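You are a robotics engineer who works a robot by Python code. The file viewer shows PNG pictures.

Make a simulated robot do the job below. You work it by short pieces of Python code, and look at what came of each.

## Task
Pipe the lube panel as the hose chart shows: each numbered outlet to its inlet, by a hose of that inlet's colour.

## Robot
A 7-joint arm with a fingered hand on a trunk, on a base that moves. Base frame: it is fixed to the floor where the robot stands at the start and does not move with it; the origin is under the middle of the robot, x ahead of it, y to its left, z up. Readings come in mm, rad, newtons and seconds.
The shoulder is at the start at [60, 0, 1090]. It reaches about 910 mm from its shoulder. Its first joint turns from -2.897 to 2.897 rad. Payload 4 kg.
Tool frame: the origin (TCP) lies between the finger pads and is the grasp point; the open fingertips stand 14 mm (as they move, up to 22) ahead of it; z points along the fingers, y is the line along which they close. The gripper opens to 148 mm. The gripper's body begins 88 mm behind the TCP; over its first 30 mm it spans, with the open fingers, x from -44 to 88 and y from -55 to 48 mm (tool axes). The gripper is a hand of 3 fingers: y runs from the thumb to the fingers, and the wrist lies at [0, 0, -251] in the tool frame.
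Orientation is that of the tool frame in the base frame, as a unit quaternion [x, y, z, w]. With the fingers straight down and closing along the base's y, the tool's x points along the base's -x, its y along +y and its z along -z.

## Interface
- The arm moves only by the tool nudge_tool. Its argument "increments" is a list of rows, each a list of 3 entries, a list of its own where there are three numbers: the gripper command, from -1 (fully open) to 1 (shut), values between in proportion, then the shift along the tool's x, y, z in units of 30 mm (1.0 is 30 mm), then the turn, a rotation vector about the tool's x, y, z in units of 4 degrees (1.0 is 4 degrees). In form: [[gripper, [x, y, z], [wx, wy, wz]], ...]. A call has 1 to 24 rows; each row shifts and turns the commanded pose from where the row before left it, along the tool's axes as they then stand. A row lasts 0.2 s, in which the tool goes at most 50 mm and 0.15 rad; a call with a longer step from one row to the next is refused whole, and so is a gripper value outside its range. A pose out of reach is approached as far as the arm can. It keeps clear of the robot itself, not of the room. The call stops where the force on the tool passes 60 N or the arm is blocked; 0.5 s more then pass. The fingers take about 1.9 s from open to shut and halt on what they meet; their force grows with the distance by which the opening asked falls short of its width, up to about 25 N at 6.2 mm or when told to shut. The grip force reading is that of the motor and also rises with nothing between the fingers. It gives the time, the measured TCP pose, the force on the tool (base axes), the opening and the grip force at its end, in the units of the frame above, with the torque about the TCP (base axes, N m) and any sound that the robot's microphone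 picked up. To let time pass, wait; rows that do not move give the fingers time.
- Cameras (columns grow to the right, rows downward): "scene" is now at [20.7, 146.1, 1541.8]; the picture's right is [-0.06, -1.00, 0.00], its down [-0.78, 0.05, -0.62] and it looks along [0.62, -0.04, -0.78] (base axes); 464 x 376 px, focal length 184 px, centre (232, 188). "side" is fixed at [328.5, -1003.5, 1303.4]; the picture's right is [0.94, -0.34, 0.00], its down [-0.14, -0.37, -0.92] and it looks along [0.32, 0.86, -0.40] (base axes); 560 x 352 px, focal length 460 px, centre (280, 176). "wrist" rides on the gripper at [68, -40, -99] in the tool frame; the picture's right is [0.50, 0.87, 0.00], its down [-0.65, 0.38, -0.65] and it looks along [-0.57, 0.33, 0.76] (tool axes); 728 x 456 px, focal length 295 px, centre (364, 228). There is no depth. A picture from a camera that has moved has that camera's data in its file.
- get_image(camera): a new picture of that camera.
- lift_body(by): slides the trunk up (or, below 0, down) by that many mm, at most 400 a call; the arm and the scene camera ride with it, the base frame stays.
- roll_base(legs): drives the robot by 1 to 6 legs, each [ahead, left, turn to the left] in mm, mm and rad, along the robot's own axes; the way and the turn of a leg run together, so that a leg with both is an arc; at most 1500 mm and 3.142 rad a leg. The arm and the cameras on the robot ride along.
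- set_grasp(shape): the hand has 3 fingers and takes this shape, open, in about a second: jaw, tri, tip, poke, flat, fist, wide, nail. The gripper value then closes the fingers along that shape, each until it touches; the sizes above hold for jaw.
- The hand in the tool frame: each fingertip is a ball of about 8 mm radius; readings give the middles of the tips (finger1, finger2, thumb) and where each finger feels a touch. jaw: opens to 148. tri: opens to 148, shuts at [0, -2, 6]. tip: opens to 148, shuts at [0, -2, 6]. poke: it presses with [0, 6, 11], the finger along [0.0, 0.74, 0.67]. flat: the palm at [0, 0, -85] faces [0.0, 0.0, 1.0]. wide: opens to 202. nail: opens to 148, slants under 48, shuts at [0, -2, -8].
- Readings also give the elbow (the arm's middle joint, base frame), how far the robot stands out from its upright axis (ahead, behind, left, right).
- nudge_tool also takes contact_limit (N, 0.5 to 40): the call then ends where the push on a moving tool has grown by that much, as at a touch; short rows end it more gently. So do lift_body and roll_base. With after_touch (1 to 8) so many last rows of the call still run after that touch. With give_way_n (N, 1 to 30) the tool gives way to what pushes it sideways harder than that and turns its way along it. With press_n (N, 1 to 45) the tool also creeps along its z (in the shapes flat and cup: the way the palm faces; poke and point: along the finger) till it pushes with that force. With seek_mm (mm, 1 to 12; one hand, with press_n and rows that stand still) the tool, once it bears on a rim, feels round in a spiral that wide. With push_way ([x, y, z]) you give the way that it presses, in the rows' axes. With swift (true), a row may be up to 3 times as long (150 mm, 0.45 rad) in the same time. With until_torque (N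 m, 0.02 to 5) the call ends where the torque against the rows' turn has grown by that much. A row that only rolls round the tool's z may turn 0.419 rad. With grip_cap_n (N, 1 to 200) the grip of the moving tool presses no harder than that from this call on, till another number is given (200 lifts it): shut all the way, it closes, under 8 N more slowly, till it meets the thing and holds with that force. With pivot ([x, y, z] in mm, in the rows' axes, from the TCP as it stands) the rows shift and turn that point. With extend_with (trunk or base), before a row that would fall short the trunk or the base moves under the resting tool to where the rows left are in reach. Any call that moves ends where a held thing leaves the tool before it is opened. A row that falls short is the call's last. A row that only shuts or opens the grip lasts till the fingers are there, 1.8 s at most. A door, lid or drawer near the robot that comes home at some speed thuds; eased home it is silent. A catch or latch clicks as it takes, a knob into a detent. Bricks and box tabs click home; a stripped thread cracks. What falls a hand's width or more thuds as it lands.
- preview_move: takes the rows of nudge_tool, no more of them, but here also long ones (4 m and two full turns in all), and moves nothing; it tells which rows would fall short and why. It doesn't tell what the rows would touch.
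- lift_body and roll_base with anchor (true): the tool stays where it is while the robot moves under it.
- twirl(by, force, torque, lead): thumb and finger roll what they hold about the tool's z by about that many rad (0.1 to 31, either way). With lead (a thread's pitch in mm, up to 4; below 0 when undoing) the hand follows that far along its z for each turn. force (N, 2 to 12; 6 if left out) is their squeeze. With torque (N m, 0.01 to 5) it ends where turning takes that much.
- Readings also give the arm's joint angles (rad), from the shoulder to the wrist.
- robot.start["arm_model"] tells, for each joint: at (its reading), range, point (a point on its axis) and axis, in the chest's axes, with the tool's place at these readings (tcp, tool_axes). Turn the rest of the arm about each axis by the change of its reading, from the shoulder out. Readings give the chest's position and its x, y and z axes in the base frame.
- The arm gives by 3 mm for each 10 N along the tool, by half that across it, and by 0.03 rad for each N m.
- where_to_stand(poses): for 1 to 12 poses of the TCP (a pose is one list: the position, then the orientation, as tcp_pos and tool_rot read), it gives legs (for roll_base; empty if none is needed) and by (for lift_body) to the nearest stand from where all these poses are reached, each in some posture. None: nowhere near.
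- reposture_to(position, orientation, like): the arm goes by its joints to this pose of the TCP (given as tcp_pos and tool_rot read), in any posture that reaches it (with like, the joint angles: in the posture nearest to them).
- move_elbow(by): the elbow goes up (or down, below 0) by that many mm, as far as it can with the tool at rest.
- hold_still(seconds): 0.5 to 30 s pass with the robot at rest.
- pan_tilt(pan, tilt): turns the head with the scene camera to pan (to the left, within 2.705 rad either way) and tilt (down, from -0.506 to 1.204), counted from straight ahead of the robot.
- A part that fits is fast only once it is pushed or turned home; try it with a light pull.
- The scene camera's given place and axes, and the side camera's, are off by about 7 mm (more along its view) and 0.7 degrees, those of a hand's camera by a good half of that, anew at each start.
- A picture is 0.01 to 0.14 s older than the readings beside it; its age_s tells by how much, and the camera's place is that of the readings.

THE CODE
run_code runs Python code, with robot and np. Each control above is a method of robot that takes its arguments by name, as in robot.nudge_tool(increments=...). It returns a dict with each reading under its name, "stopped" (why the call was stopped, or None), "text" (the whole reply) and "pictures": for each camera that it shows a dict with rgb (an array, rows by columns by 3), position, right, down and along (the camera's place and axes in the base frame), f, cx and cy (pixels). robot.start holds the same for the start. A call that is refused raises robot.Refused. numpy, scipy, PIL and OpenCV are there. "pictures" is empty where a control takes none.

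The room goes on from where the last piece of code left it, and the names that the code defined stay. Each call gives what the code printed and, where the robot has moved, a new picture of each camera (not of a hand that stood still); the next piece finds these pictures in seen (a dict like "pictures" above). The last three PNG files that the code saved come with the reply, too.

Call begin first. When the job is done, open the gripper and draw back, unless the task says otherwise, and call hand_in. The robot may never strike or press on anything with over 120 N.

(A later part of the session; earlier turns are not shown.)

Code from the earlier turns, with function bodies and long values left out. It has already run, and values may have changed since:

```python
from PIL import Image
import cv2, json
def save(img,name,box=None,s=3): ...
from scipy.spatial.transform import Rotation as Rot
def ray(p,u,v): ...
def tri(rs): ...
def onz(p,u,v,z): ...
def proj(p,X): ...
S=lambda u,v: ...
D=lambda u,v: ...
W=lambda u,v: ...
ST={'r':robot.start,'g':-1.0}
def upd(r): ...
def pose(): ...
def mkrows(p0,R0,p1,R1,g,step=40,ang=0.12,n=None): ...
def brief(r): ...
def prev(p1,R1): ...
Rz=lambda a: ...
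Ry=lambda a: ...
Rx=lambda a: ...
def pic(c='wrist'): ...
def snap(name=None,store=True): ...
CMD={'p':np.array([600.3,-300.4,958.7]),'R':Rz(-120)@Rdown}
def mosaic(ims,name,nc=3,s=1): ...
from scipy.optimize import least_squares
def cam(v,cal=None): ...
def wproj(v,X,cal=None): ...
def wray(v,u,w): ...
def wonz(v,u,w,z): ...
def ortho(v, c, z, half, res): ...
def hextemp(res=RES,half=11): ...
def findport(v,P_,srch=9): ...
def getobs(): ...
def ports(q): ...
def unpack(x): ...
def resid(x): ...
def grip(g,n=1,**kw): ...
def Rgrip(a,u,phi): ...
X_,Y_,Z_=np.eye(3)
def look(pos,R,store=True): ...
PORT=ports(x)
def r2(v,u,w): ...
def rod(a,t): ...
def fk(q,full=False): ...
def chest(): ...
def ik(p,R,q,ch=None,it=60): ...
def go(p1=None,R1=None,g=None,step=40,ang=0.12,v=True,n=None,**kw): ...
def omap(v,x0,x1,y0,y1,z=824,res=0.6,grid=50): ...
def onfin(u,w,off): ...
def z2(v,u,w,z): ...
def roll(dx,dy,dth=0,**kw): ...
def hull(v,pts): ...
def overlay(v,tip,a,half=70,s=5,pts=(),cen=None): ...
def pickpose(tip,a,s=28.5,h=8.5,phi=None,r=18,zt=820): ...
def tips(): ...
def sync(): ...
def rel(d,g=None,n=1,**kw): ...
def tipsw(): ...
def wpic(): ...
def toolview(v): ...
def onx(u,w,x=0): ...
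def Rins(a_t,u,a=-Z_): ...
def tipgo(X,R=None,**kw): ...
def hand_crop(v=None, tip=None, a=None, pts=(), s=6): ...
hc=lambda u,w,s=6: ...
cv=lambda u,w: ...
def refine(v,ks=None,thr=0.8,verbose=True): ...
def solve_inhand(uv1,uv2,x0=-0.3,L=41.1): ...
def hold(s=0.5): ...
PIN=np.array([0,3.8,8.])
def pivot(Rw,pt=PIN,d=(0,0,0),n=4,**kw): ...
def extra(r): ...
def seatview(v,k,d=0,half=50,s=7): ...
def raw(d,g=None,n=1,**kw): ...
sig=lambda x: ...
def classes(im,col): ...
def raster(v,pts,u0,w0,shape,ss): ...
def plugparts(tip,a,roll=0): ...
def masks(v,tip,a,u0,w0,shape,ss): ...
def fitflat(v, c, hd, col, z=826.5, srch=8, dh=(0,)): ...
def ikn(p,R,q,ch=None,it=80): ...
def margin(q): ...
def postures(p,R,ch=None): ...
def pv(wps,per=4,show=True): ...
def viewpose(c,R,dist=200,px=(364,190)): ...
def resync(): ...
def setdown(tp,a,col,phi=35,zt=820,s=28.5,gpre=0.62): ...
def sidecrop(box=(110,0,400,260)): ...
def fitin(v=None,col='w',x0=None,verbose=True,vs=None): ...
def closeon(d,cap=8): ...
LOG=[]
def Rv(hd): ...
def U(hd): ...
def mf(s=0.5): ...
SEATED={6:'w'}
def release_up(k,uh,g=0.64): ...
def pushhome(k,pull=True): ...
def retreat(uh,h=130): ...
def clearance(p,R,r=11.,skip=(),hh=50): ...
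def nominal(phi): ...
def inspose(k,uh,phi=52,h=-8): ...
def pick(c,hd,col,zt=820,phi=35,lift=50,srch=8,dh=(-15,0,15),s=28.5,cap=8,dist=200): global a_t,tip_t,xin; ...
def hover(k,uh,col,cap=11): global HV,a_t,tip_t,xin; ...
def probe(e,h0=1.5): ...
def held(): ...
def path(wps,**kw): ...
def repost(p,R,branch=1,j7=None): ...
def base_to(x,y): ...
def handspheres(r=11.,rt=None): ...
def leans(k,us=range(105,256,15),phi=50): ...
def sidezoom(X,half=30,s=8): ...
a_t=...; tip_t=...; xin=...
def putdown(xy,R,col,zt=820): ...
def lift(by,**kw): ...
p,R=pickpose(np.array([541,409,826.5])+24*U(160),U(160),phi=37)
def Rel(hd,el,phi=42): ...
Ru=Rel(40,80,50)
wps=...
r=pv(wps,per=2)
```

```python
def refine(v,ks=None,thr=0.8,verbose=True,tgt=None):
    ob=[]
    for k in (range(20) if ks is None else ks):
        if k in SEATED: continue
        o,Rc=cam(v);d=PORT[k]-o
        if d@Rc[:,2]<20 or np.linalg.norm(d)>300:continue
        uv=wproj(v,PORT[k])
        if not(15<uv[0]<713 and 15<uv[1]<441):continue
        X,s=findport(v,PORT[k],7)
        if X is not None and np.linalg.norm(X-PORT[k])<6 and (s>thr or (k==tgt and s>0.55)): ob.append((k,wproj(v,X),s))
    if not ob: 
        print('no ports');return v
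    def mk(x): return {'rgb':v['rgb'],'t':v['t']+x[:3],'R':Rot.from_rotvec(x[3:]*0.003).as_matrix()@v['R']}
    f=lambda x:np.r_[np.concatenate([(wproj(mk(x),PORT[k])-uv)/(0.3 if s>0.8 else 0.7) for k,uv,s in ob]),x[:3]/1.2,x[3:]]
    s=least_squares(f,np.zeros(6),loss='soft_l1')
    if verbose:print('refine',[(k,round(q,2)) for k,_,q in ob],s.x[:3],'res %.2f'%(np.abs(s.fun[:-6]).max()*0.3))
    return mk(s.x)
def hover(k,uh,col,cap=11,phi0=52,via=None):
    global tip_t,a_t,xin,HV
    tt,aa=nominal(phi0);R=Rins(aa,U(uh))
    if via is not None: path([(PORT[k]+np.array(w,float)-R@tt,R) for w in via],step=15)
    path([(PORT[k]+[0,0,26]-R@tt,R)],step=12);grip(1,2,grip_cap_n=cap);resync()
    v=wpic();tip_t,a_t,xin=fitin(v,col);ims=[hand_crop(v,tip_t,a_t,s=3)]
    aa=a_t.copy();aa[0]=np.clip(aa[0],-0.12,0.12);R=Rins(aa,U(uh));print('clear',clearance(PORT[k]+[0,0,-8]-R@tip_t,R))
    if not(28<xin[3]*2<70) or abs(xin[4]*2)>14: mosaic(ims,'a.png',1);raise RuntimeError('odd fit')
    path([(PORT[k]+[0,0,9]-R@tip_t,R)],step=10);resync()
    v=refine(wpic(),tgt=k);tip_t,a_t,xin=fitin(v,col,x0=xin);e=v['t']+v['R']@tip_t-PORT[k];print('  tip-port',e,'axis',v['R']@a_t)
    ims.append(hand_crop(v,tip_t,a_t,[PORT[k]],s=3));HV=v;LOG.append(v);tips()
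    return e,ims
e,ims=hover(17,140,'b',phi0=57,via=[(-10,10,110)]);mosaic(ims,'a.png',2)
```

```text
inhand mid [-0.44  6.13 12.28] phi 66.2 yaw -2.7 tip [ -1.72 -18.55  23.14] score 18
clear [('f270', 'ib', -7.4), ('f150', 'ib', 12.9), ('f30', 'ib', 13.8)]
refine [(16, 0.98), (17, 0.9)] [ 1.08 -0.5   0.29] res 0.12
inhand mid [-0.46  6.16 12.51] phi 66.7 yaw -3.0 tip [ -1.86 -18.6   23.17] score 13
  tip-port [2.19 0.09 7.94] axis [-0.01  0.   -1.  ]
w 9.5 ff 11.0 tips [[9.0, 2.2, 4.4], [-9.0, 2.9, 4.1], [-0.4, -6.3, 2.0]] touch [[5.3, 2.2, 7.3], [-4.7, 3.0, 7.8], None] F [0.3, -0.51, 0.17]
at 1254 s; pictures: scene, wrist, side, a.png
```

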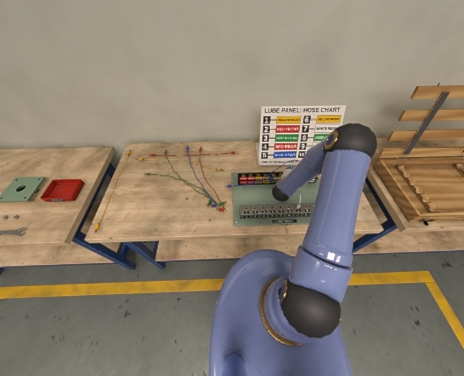

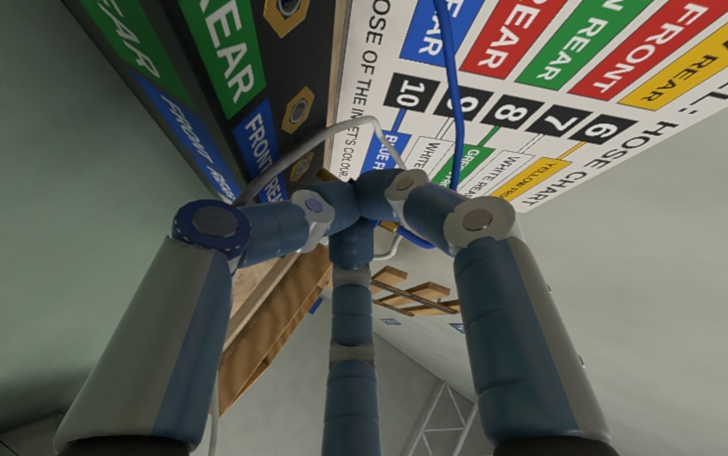

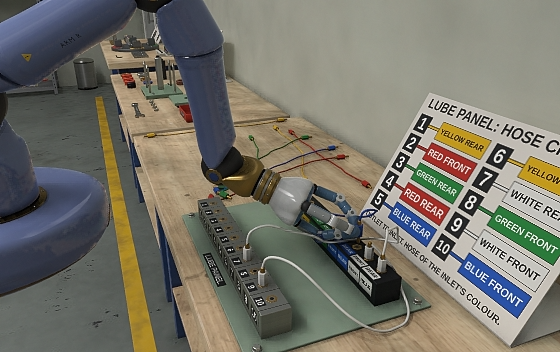

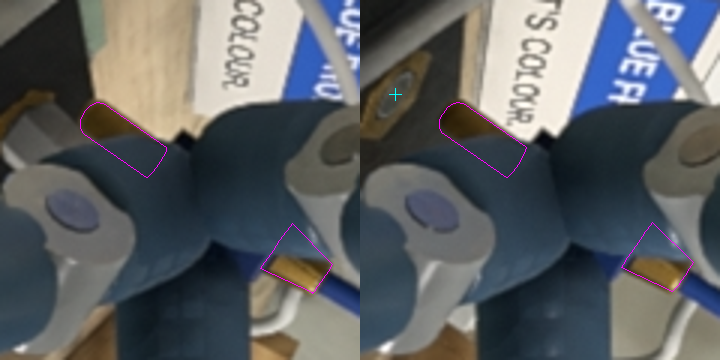

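```python
import inspect
v=wpic()
Image.fromarray(v['rgb']).resize((1456,912),Image.BICUBIC).save('a.png')
s=robot.get_image(camera='scene')['pictures']['scene']
Image.fromarray(s['rgb']).resize((1392,1128),Image.BICUBIC).save('b.png')
s=robot.get_image(camera='side')['pictures']['side']
Image.fromarray(s['rgb']).resize((1400,880),Image.BICUBIC).save('c.png')
```

```text
at 1254 s; pictures: a.png, b.png, c.png
```

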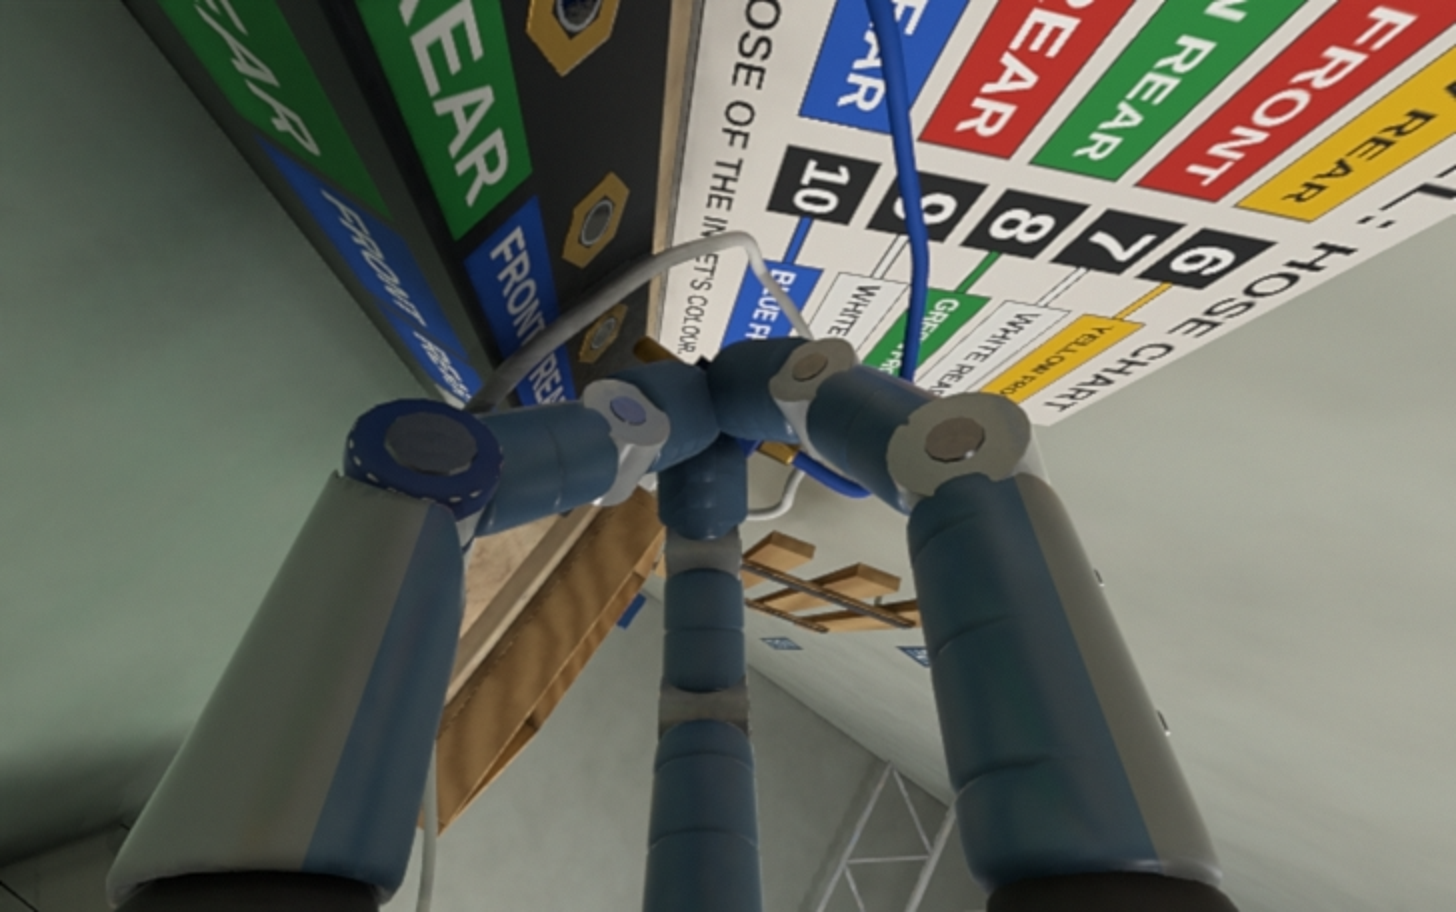

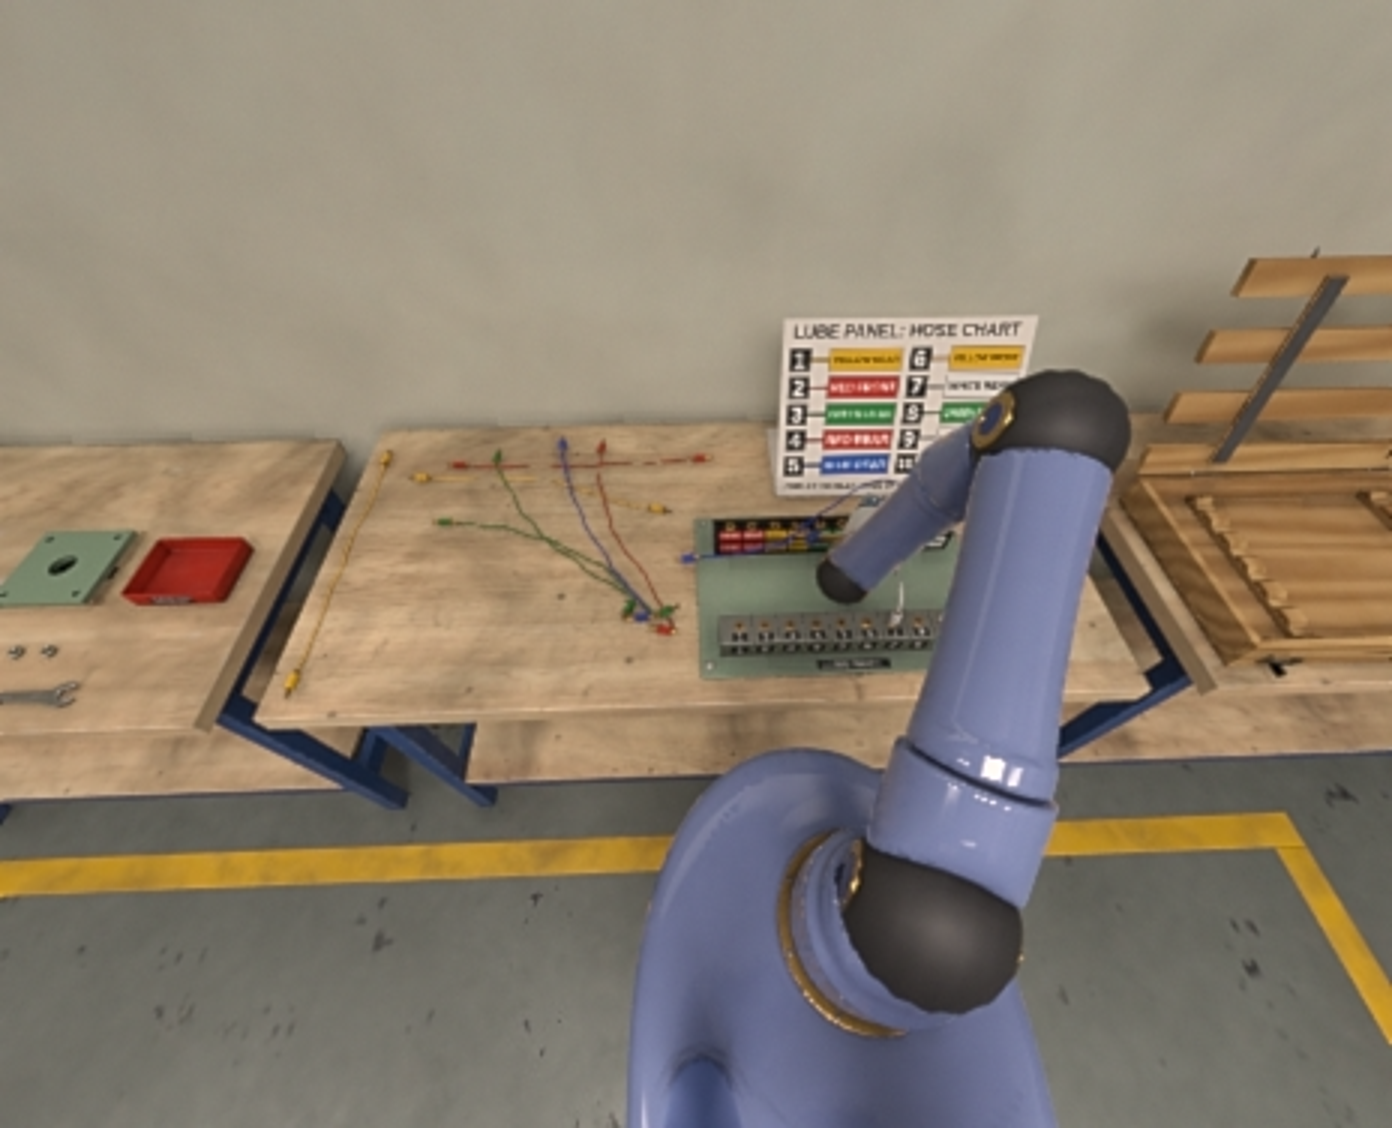

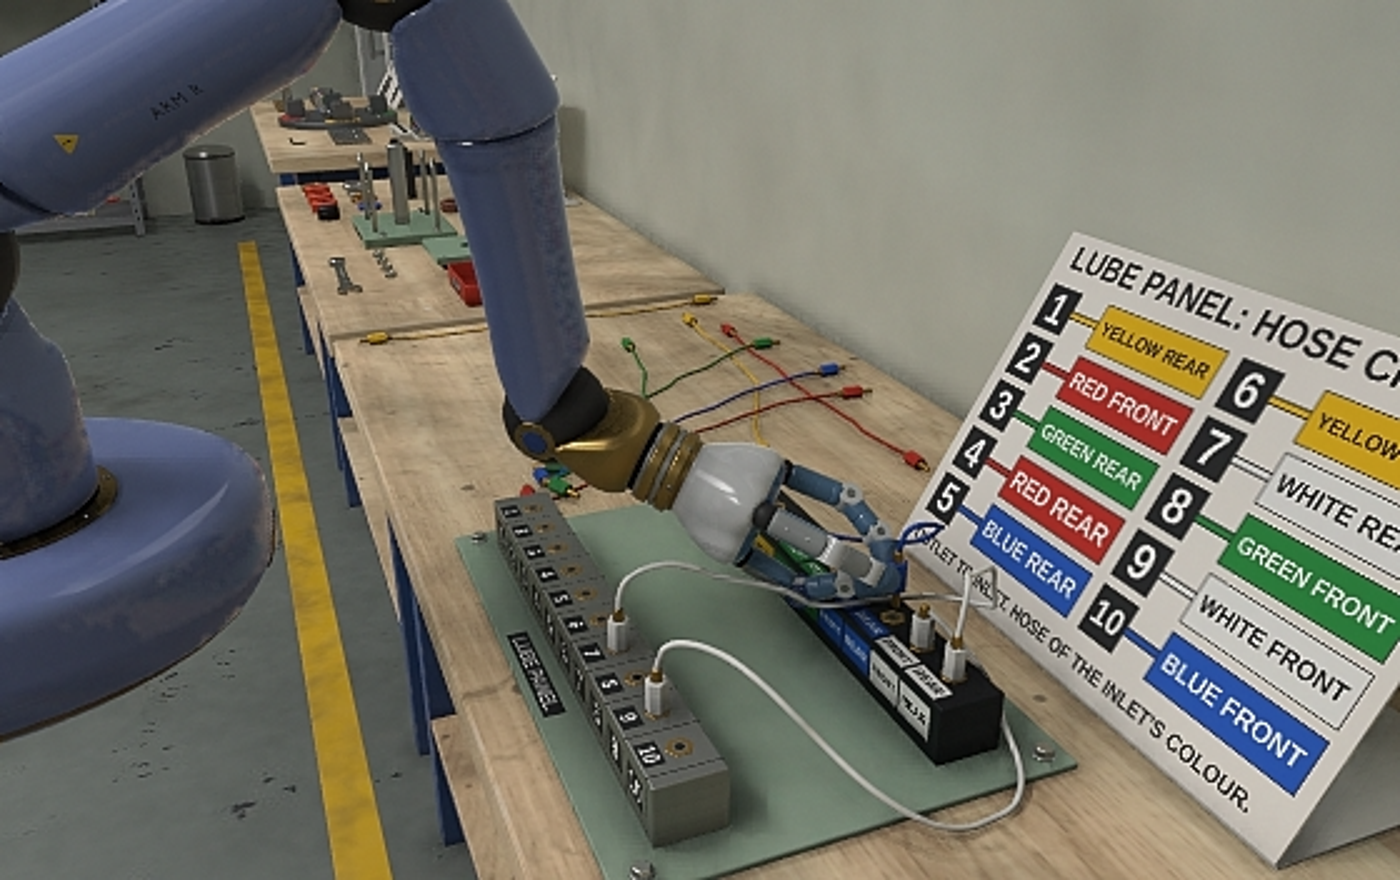

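```python
v=refine(wpic(),tgt=17);tip_t,a_t,xin=fitin(v,'b',x0=xin);e=v['t']+v['R']@tip_t-PORT[17];print(e,v['R']@a_t);print(PIN);tips()
ims=[hand_crop(v,tip_t,a_t,[PORT[17]],s=5),hand_crop(v,None,None,[],s=5),cv2.resize(sidezoom(PORT[17]+[0,0,15],half=30,s=10),(600,600))]
mosaic(ims,'a.png',3)
print(ST['r']['text'])
```

```text
refine [(16, 0.98), (17, 0.9)] [ 1.05 -0.46  0.31] res 0.11
inhand mid [-0.46  6.16 12.51] phi 66.7 yaw -3.0 tip [ -1.86 -18.6   23.17] score 15
[2.16 0.13 7.95] [-0.01  0.   -1.  ]
[0.  3.8 8. ]
w 9.5 ff 11.0 tips [[9.0, 2.2, 4.4], [-9.0, 2.9, 4.1], [-0.4, -6.3, 2.0]] touch [[5.3, 2.2, 7.3], [-4.7, 3.0, 7.8], None] F [0.3, -0.51, 0.17]
time: 1254.3
tcp_pos: [686.6, -390.2, 904.2]
tool_rot: [0.745, 0.38, 0.274, 0.474]
ft_force: [-0.9, -0.1, -0.2]
mean force: [0.3, -0.51, 0.17]
moment: [-0.05, 0.0, -0.01]
grip_width: 9.5
finger_force: 11.0
shape: jaw
fingertips: [[9.0, 2.2, 4.4], [-9.0, 2.9, 4.1], [-0.4, -6.3, 2.0]]
touch: [[5.3, 2.2, 7.3], [-4.7, 3.0, 7.8], -]
joint angles: [0.386, 0.951, 0.321, 2.087, -2.653, 1.152, 2.88]
elbow: [401.0, -331.4, 1309.8]
trunk travel left (down, up): [-579.0, 11.0]
robot x, y, heading: [65.2, -231.1, 0.004]
stands out: [643.0, 347.0, 329.0, 301.0]
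chest position: [66.4, -232.6, 1142.3]
chest axes: [[1.0, 0.0005, -0.0001], [-0.0005, 1.0, 0.0], [0.0001, 0.0, 1.0]]
head pan, tilt: [0.002, 0.949]
at 1254 s; pictures: a.png
```

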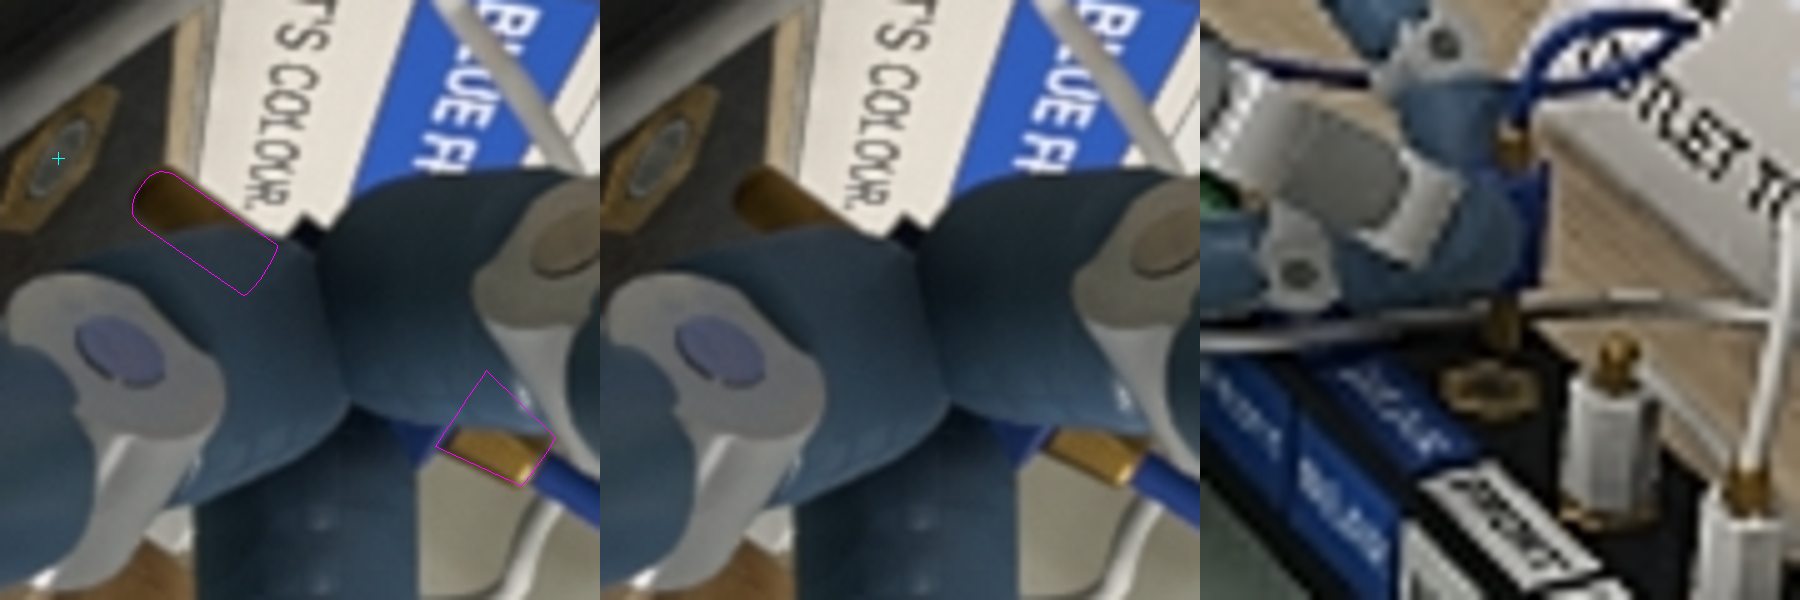

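```python
u=U(140);w=np.cross(u,Z_)
pivot(Rot.from_rotvec(w*np.radians(6)).as_matrix(),pt=tip_t,d=(-e[0],-e[1],-3),n=4);hold()
v=refine(wpic(),tgt=17);tip_t,a_t,xin=fitin(v,'b',x0=xin);e=v['t']+v['R']@tip_t-PORT[17];print(e,v['R']@a_t)
ims=[hand_crop(v,tip_t,a_t,[PORT[17]],s=5)]
raw([-e[0],-e[1],0]);raw([0,0,1.5-e[2]],n=2);h=1.5;F0=mf(0.8)
while h>-3.4:
    raw([0,0,-1]);h-=1;F=mf()-F0;print(h,F)
    if F[2]>2.4:break
tips();v=wpic();fitin(v,'b',x0=xin)
ims+=[hand_crop(v,tip_t,a_t,[PORT[17]],s=5),cv2.resize(sidezoom(PORT[17]+[0,0,15],half=30,s=10),(600,600))]
mosaic(ims,'a.png',3)
```

```text
refine [(16, 0.98), (17, 0.94)] [-1.2   1.27 -0.61] res 0.13
inhand mid [-0.35  5.89 12.52] phi 66.5 yaw -2.4 tip [ -1.47 -18.85  23.27] score 21
[0.09 0.96 5.2 ] [-0.08  0.08 -0.99]
0.5 [-0.18  0.31 -0.36]
-0.5 [-0.29  0.24  0.23]
-1.5 [-0.72  0.38  0.24]
-2.5 [-0.42 -0.05 -0.44]
-3.5 [-0.35  0.14  0.3 ]
w 0.0 ff 11.3 tips [[4.6, 3.7, 7.6], [-5.9, 3.9, 8.5], [0.0, -5.0, 6.8]] touch None F [-0.01, -0.11, 0.25]
inhand mid [-0.04  1.84 12.6 ] phi 183.7 yaw 6.7 tip [  3.08   3.57 -14.16] score -3
at 1270 s; pictures: scene, wrist, side, a.png
```

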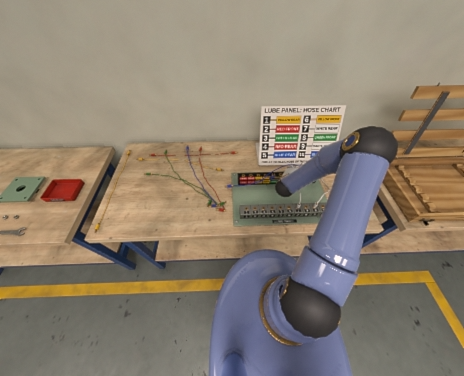

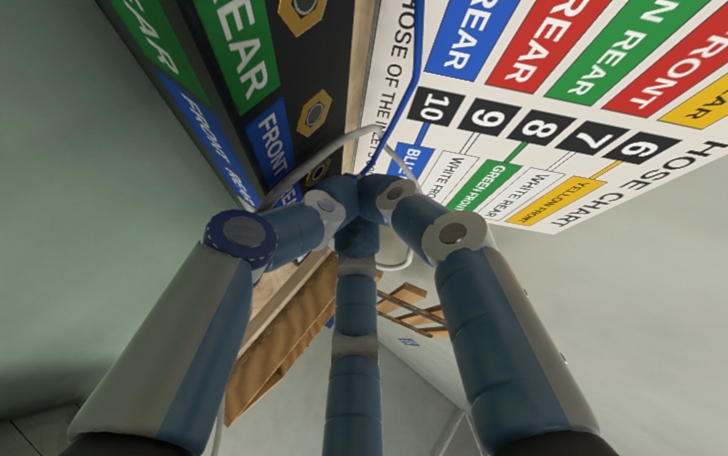

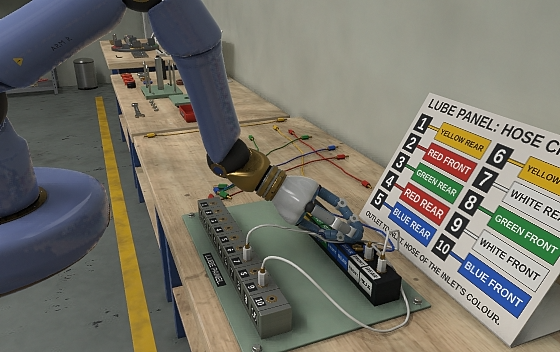

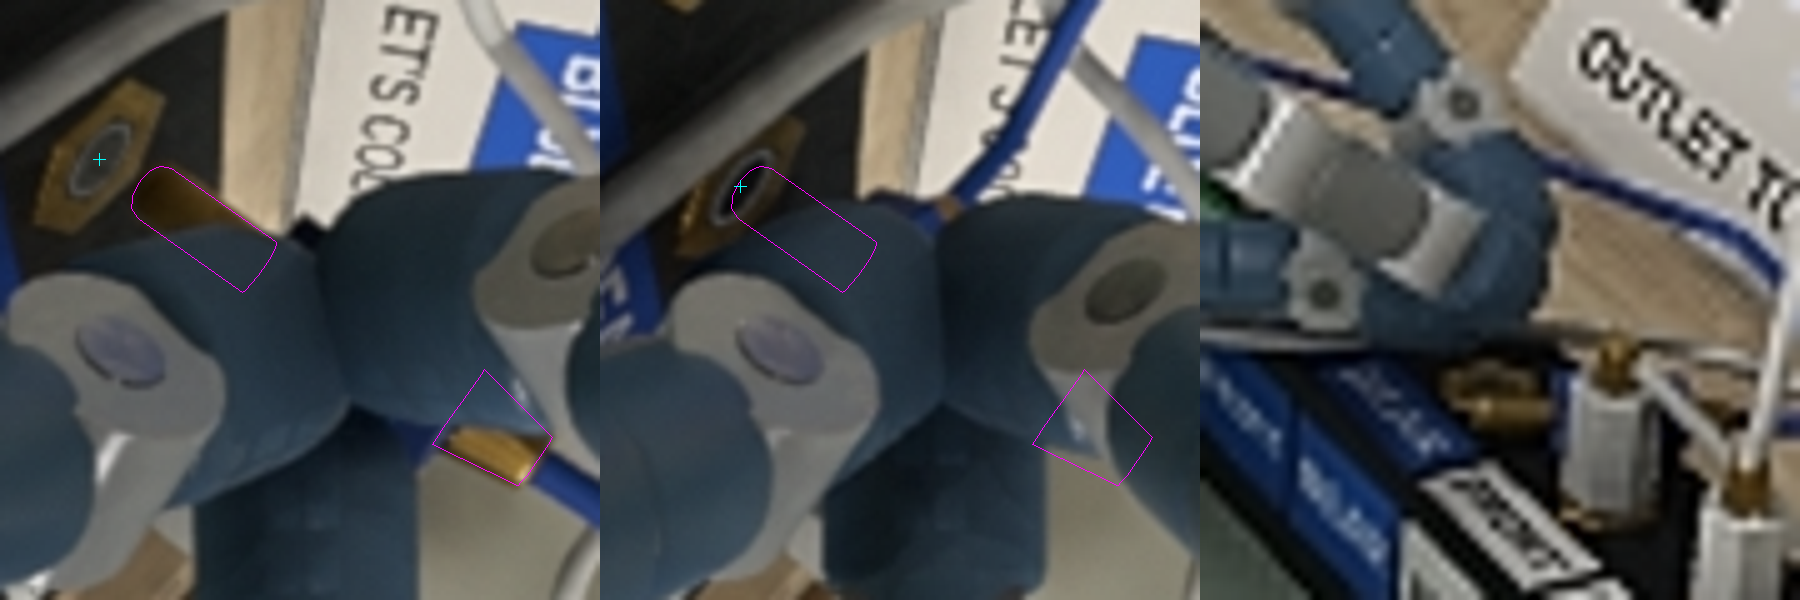

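```python
go(CMD['p']+u*10+[0,0,25],v=False,step=8);go(CMD['p']+u*15+[0,0,70],v=False,step=20)
R=Rv(150);pv([([640,-340,1040],R)])
path([([640,-340,1040],R)],g=0.2);hold();v=wpic()
Image.fromarray(v['rgb']).resize((1456,912),Image.BICUBIC).save('a.png')
save(omap(v,440,860,-560,0,z=860,res=0.5),'b.png',None,1)
save(sidecrop((170,120,460,340)),'c.png',None,4)
```

```text
PV: every row is in reach
fingertips at the last pose, as now bent (base frame): [[647.0, -339.0, 1033.0], [641.0, -349.0, 1033.0], [635.0, -339.0, 1033.0]]
at 1278 s; pictures: scene, wrist, side, a.png, b.png, c.png
```

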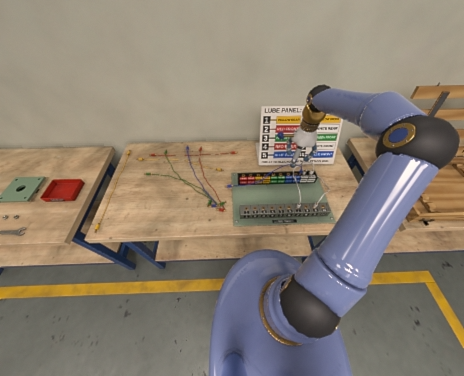

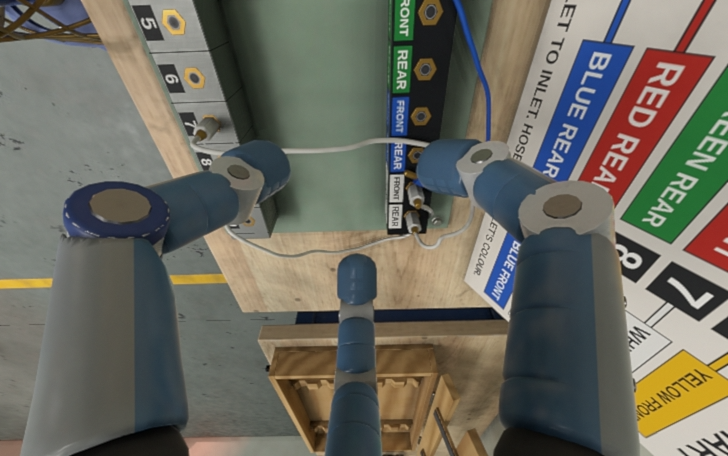

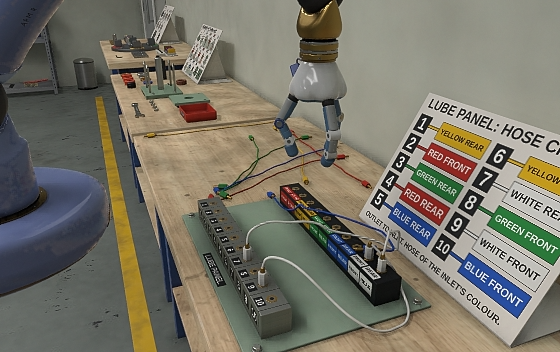

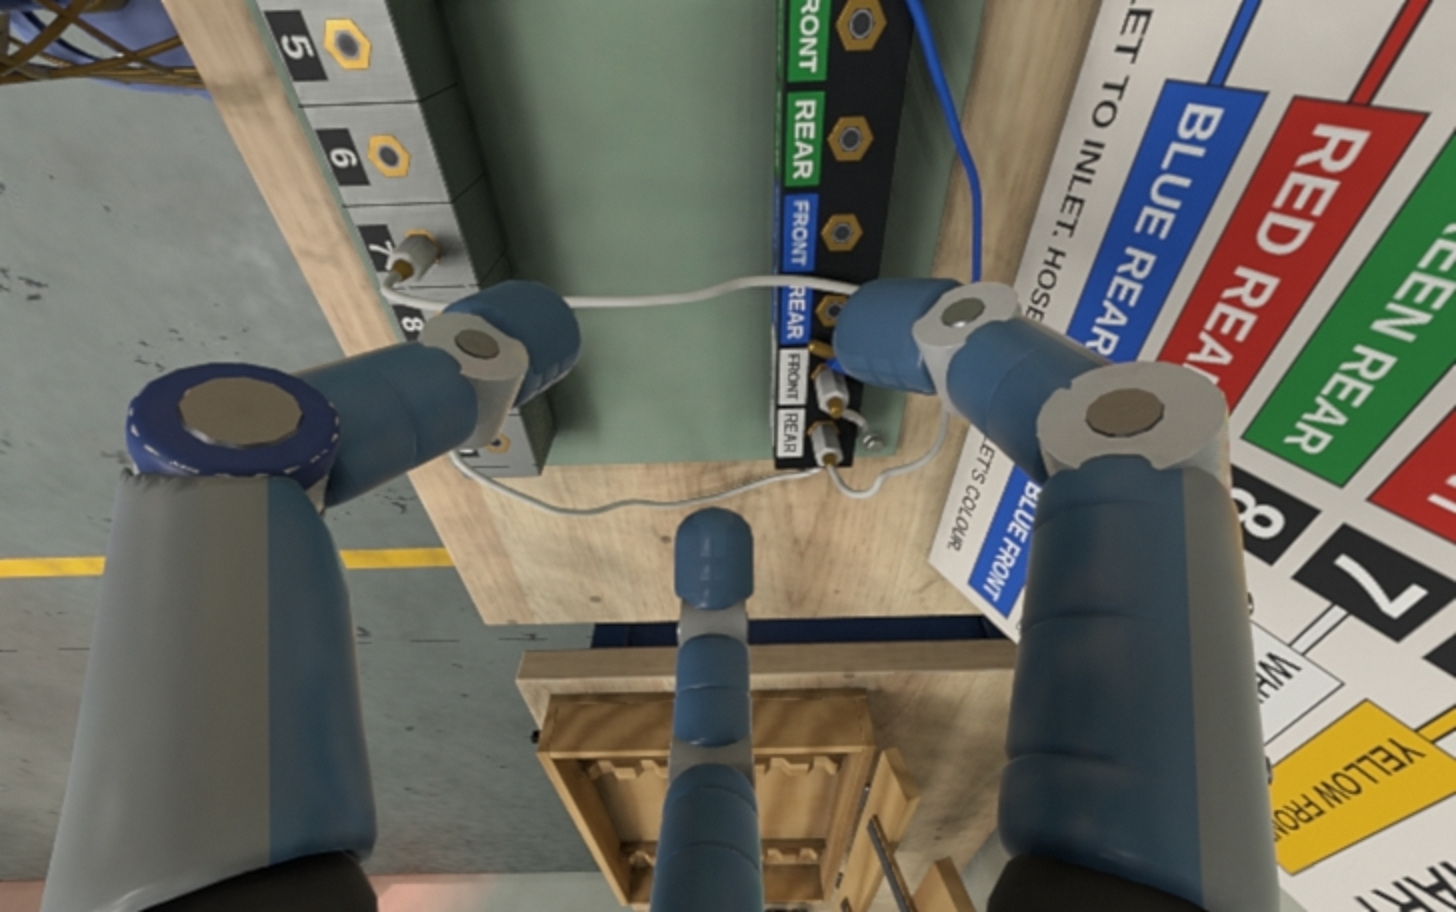

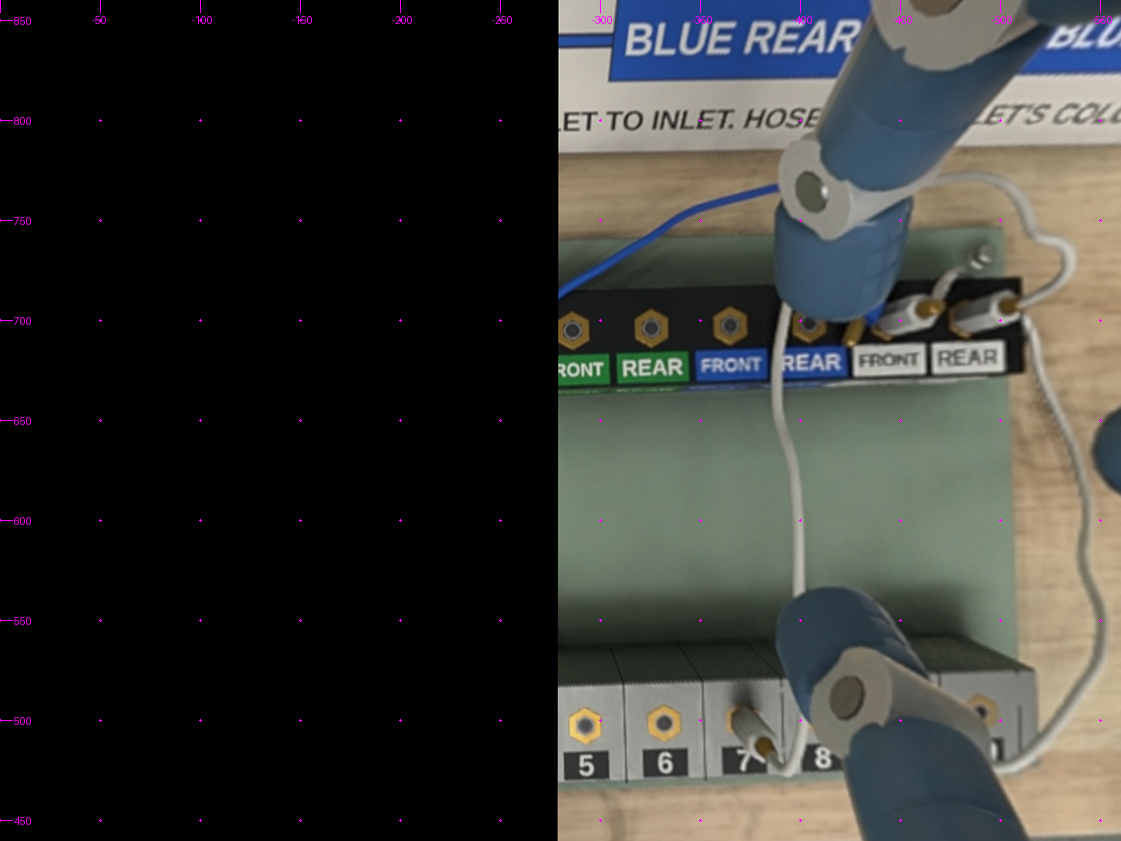

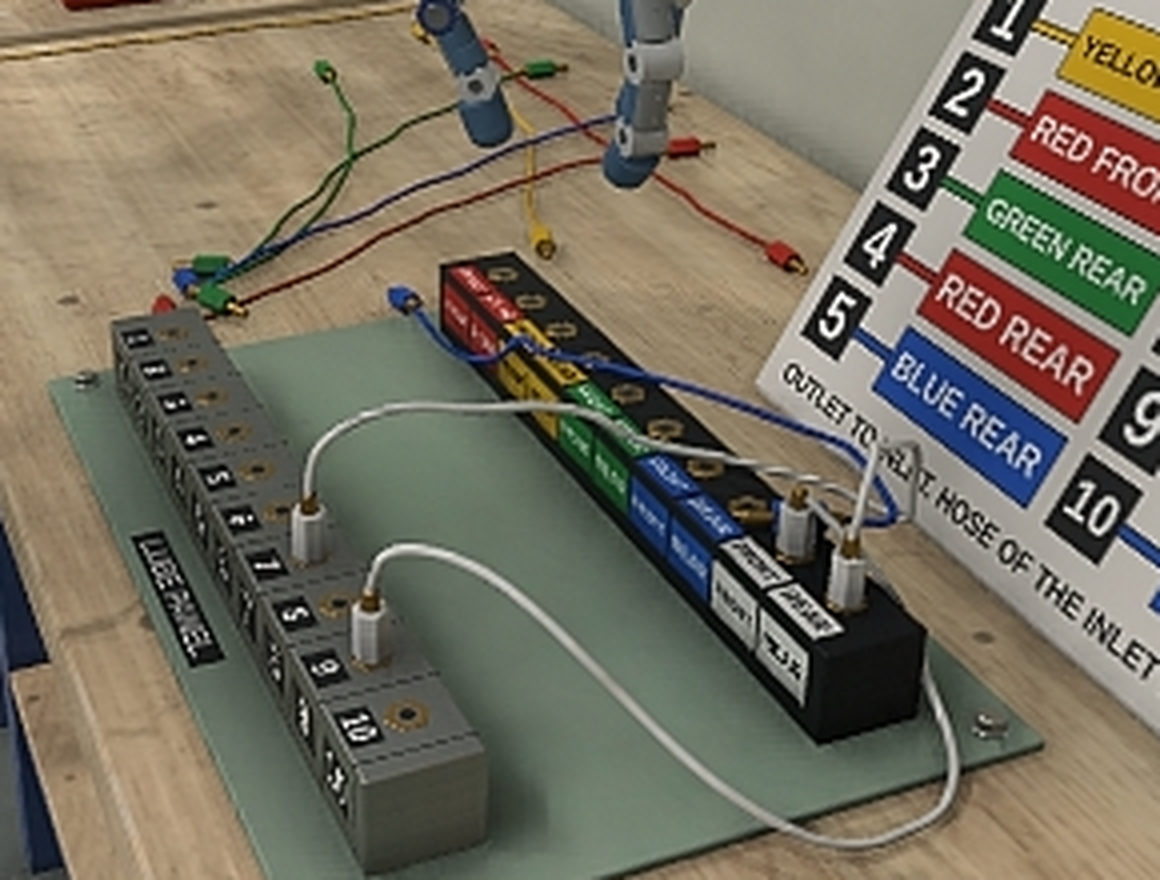

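```python
R=Rv(150);pv([([620,-40,1040],R)])
path([([620,-40,1040],R)],g=-0.3);hold();v=wpic();V1=v
save(omap(v,440,860,-460,100,z=830,res=0.5),'a.png',None,1)
path([([600,200,1060],Rx(20)@R)]);hold();v=wpic();V2=v
save(omap(v,380,1000,-260,460,z=824,res=0.6),'b.png',None,1)
```

```text
PV: every row is in reach
fingertips at the last pose, as now bent (base frame): [[653.0, -23.0, 1034.0], [620.0, -80.0, 1034.0], [587.0, -23.0, 1034.0]]
at 1283 s; pictures: scene, wrist, side, a.png, b.png
```

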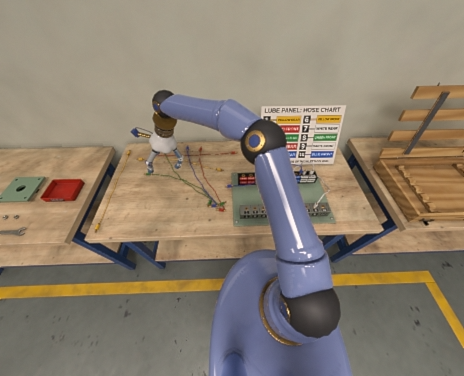

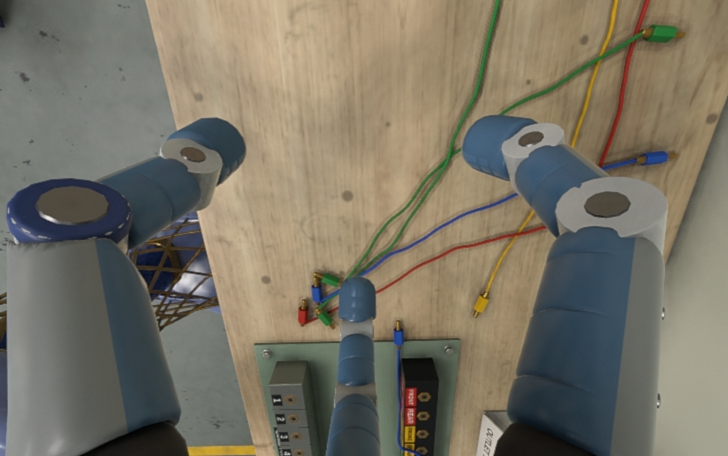

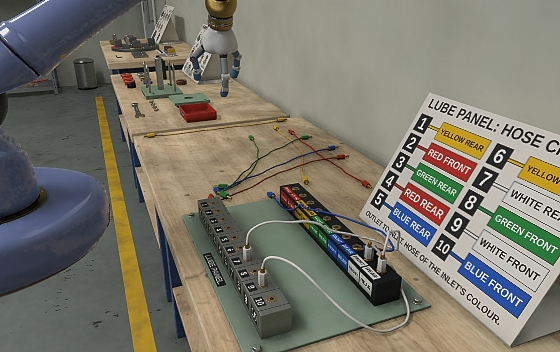

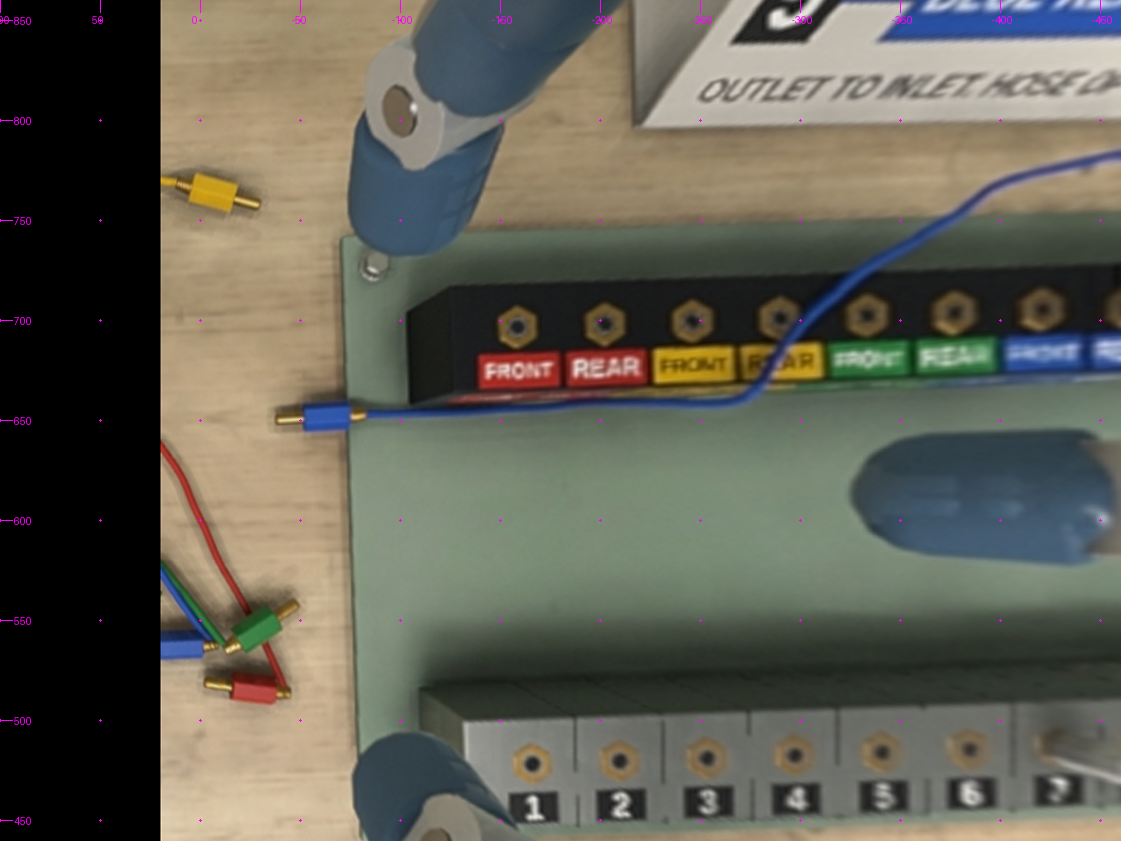

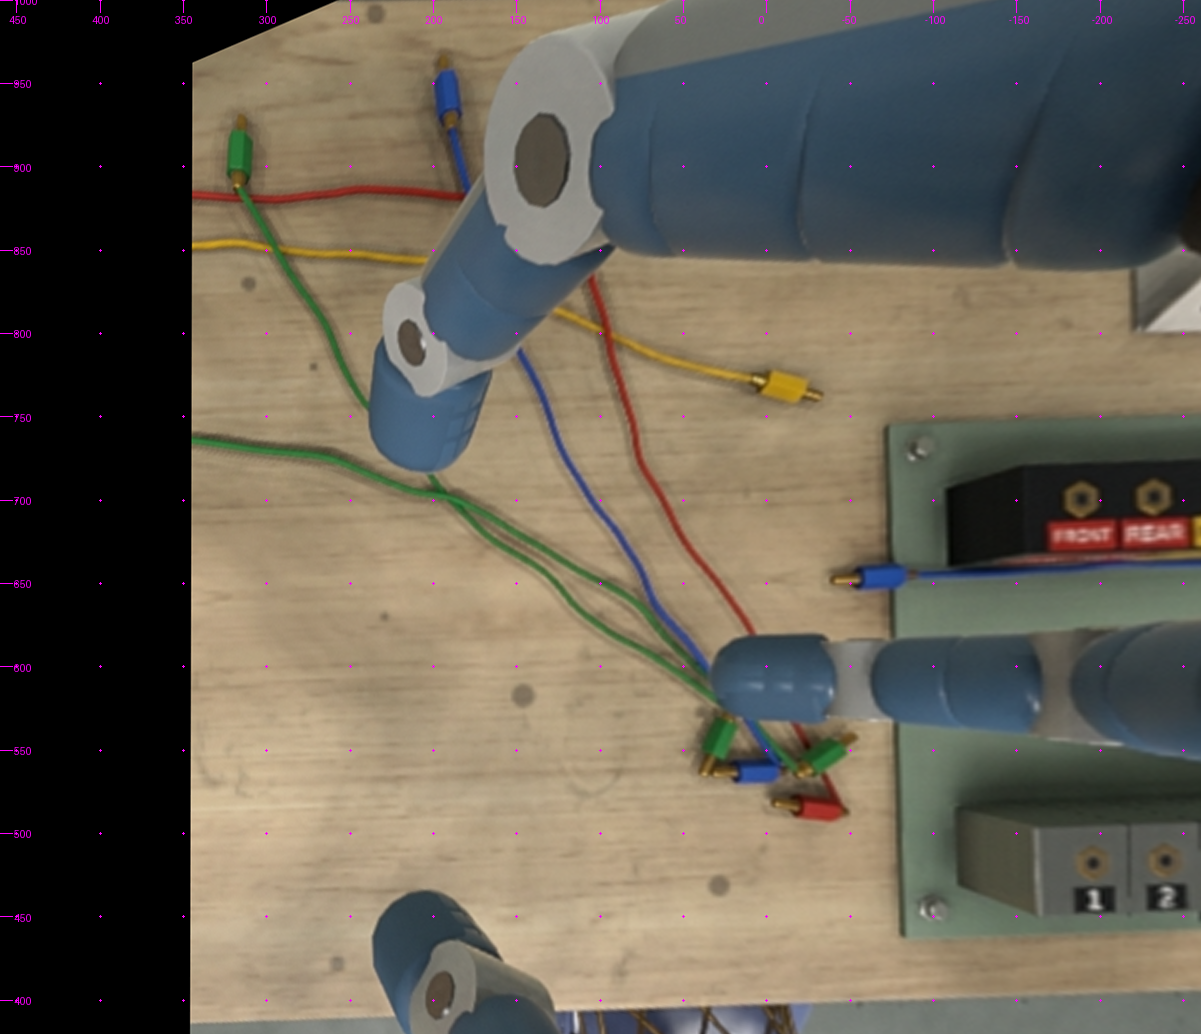

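```python
path([([630,-40,1000],Rv(190))],g=0.5)
TT={}
for g in (0.5,0.6,0.7,0.8,0.9,1.0):
    grip(g,3,grip_cap_n=12);TT[g]=np.array(ST['r']['fingertips']);print(g,ST['r']['grip_width'],ST['r']['fingertips'])
grip(0.6,3)
print(ST['r']['joint angles'])
```

```text
0.5 36.4 [[22.4, 12.7, 5.5], [-22.6, 13.3, 6.0], [-0.5, -26.4, 5.9]]
0.6 29.8 [[18.9, 11.7, 6.8], [-18.5, 10.9, 5.3], [0.0, -21.6, 5.7]]
0.7 22.4 [[16.1, 8.8, 6.5], [-16.8, 9.6, 6.6], [-0.3, -19.0, 6.3]]
0.8 14.6 [[13.2, 6.7, 6.0], [-12.2, 6.6, 6.4], [-0.3, -15.4, 6.3]]
0.9 6.8 [[10.2, 6.1, 5.9], [-9.0, 5.9, 6.4], [0.3, -11.0, 6.2]]
1.0 0.0 [[5.1, 2.3, 5.4], [-6.3, 2.8, 6.0], [-0.2, -6.6, 5.6]]
[0.182, 0.878, 0.918, 1.414, -0.712, 1.206, 0.644]
at 1294 s; pictures: scene, wrist, side
```

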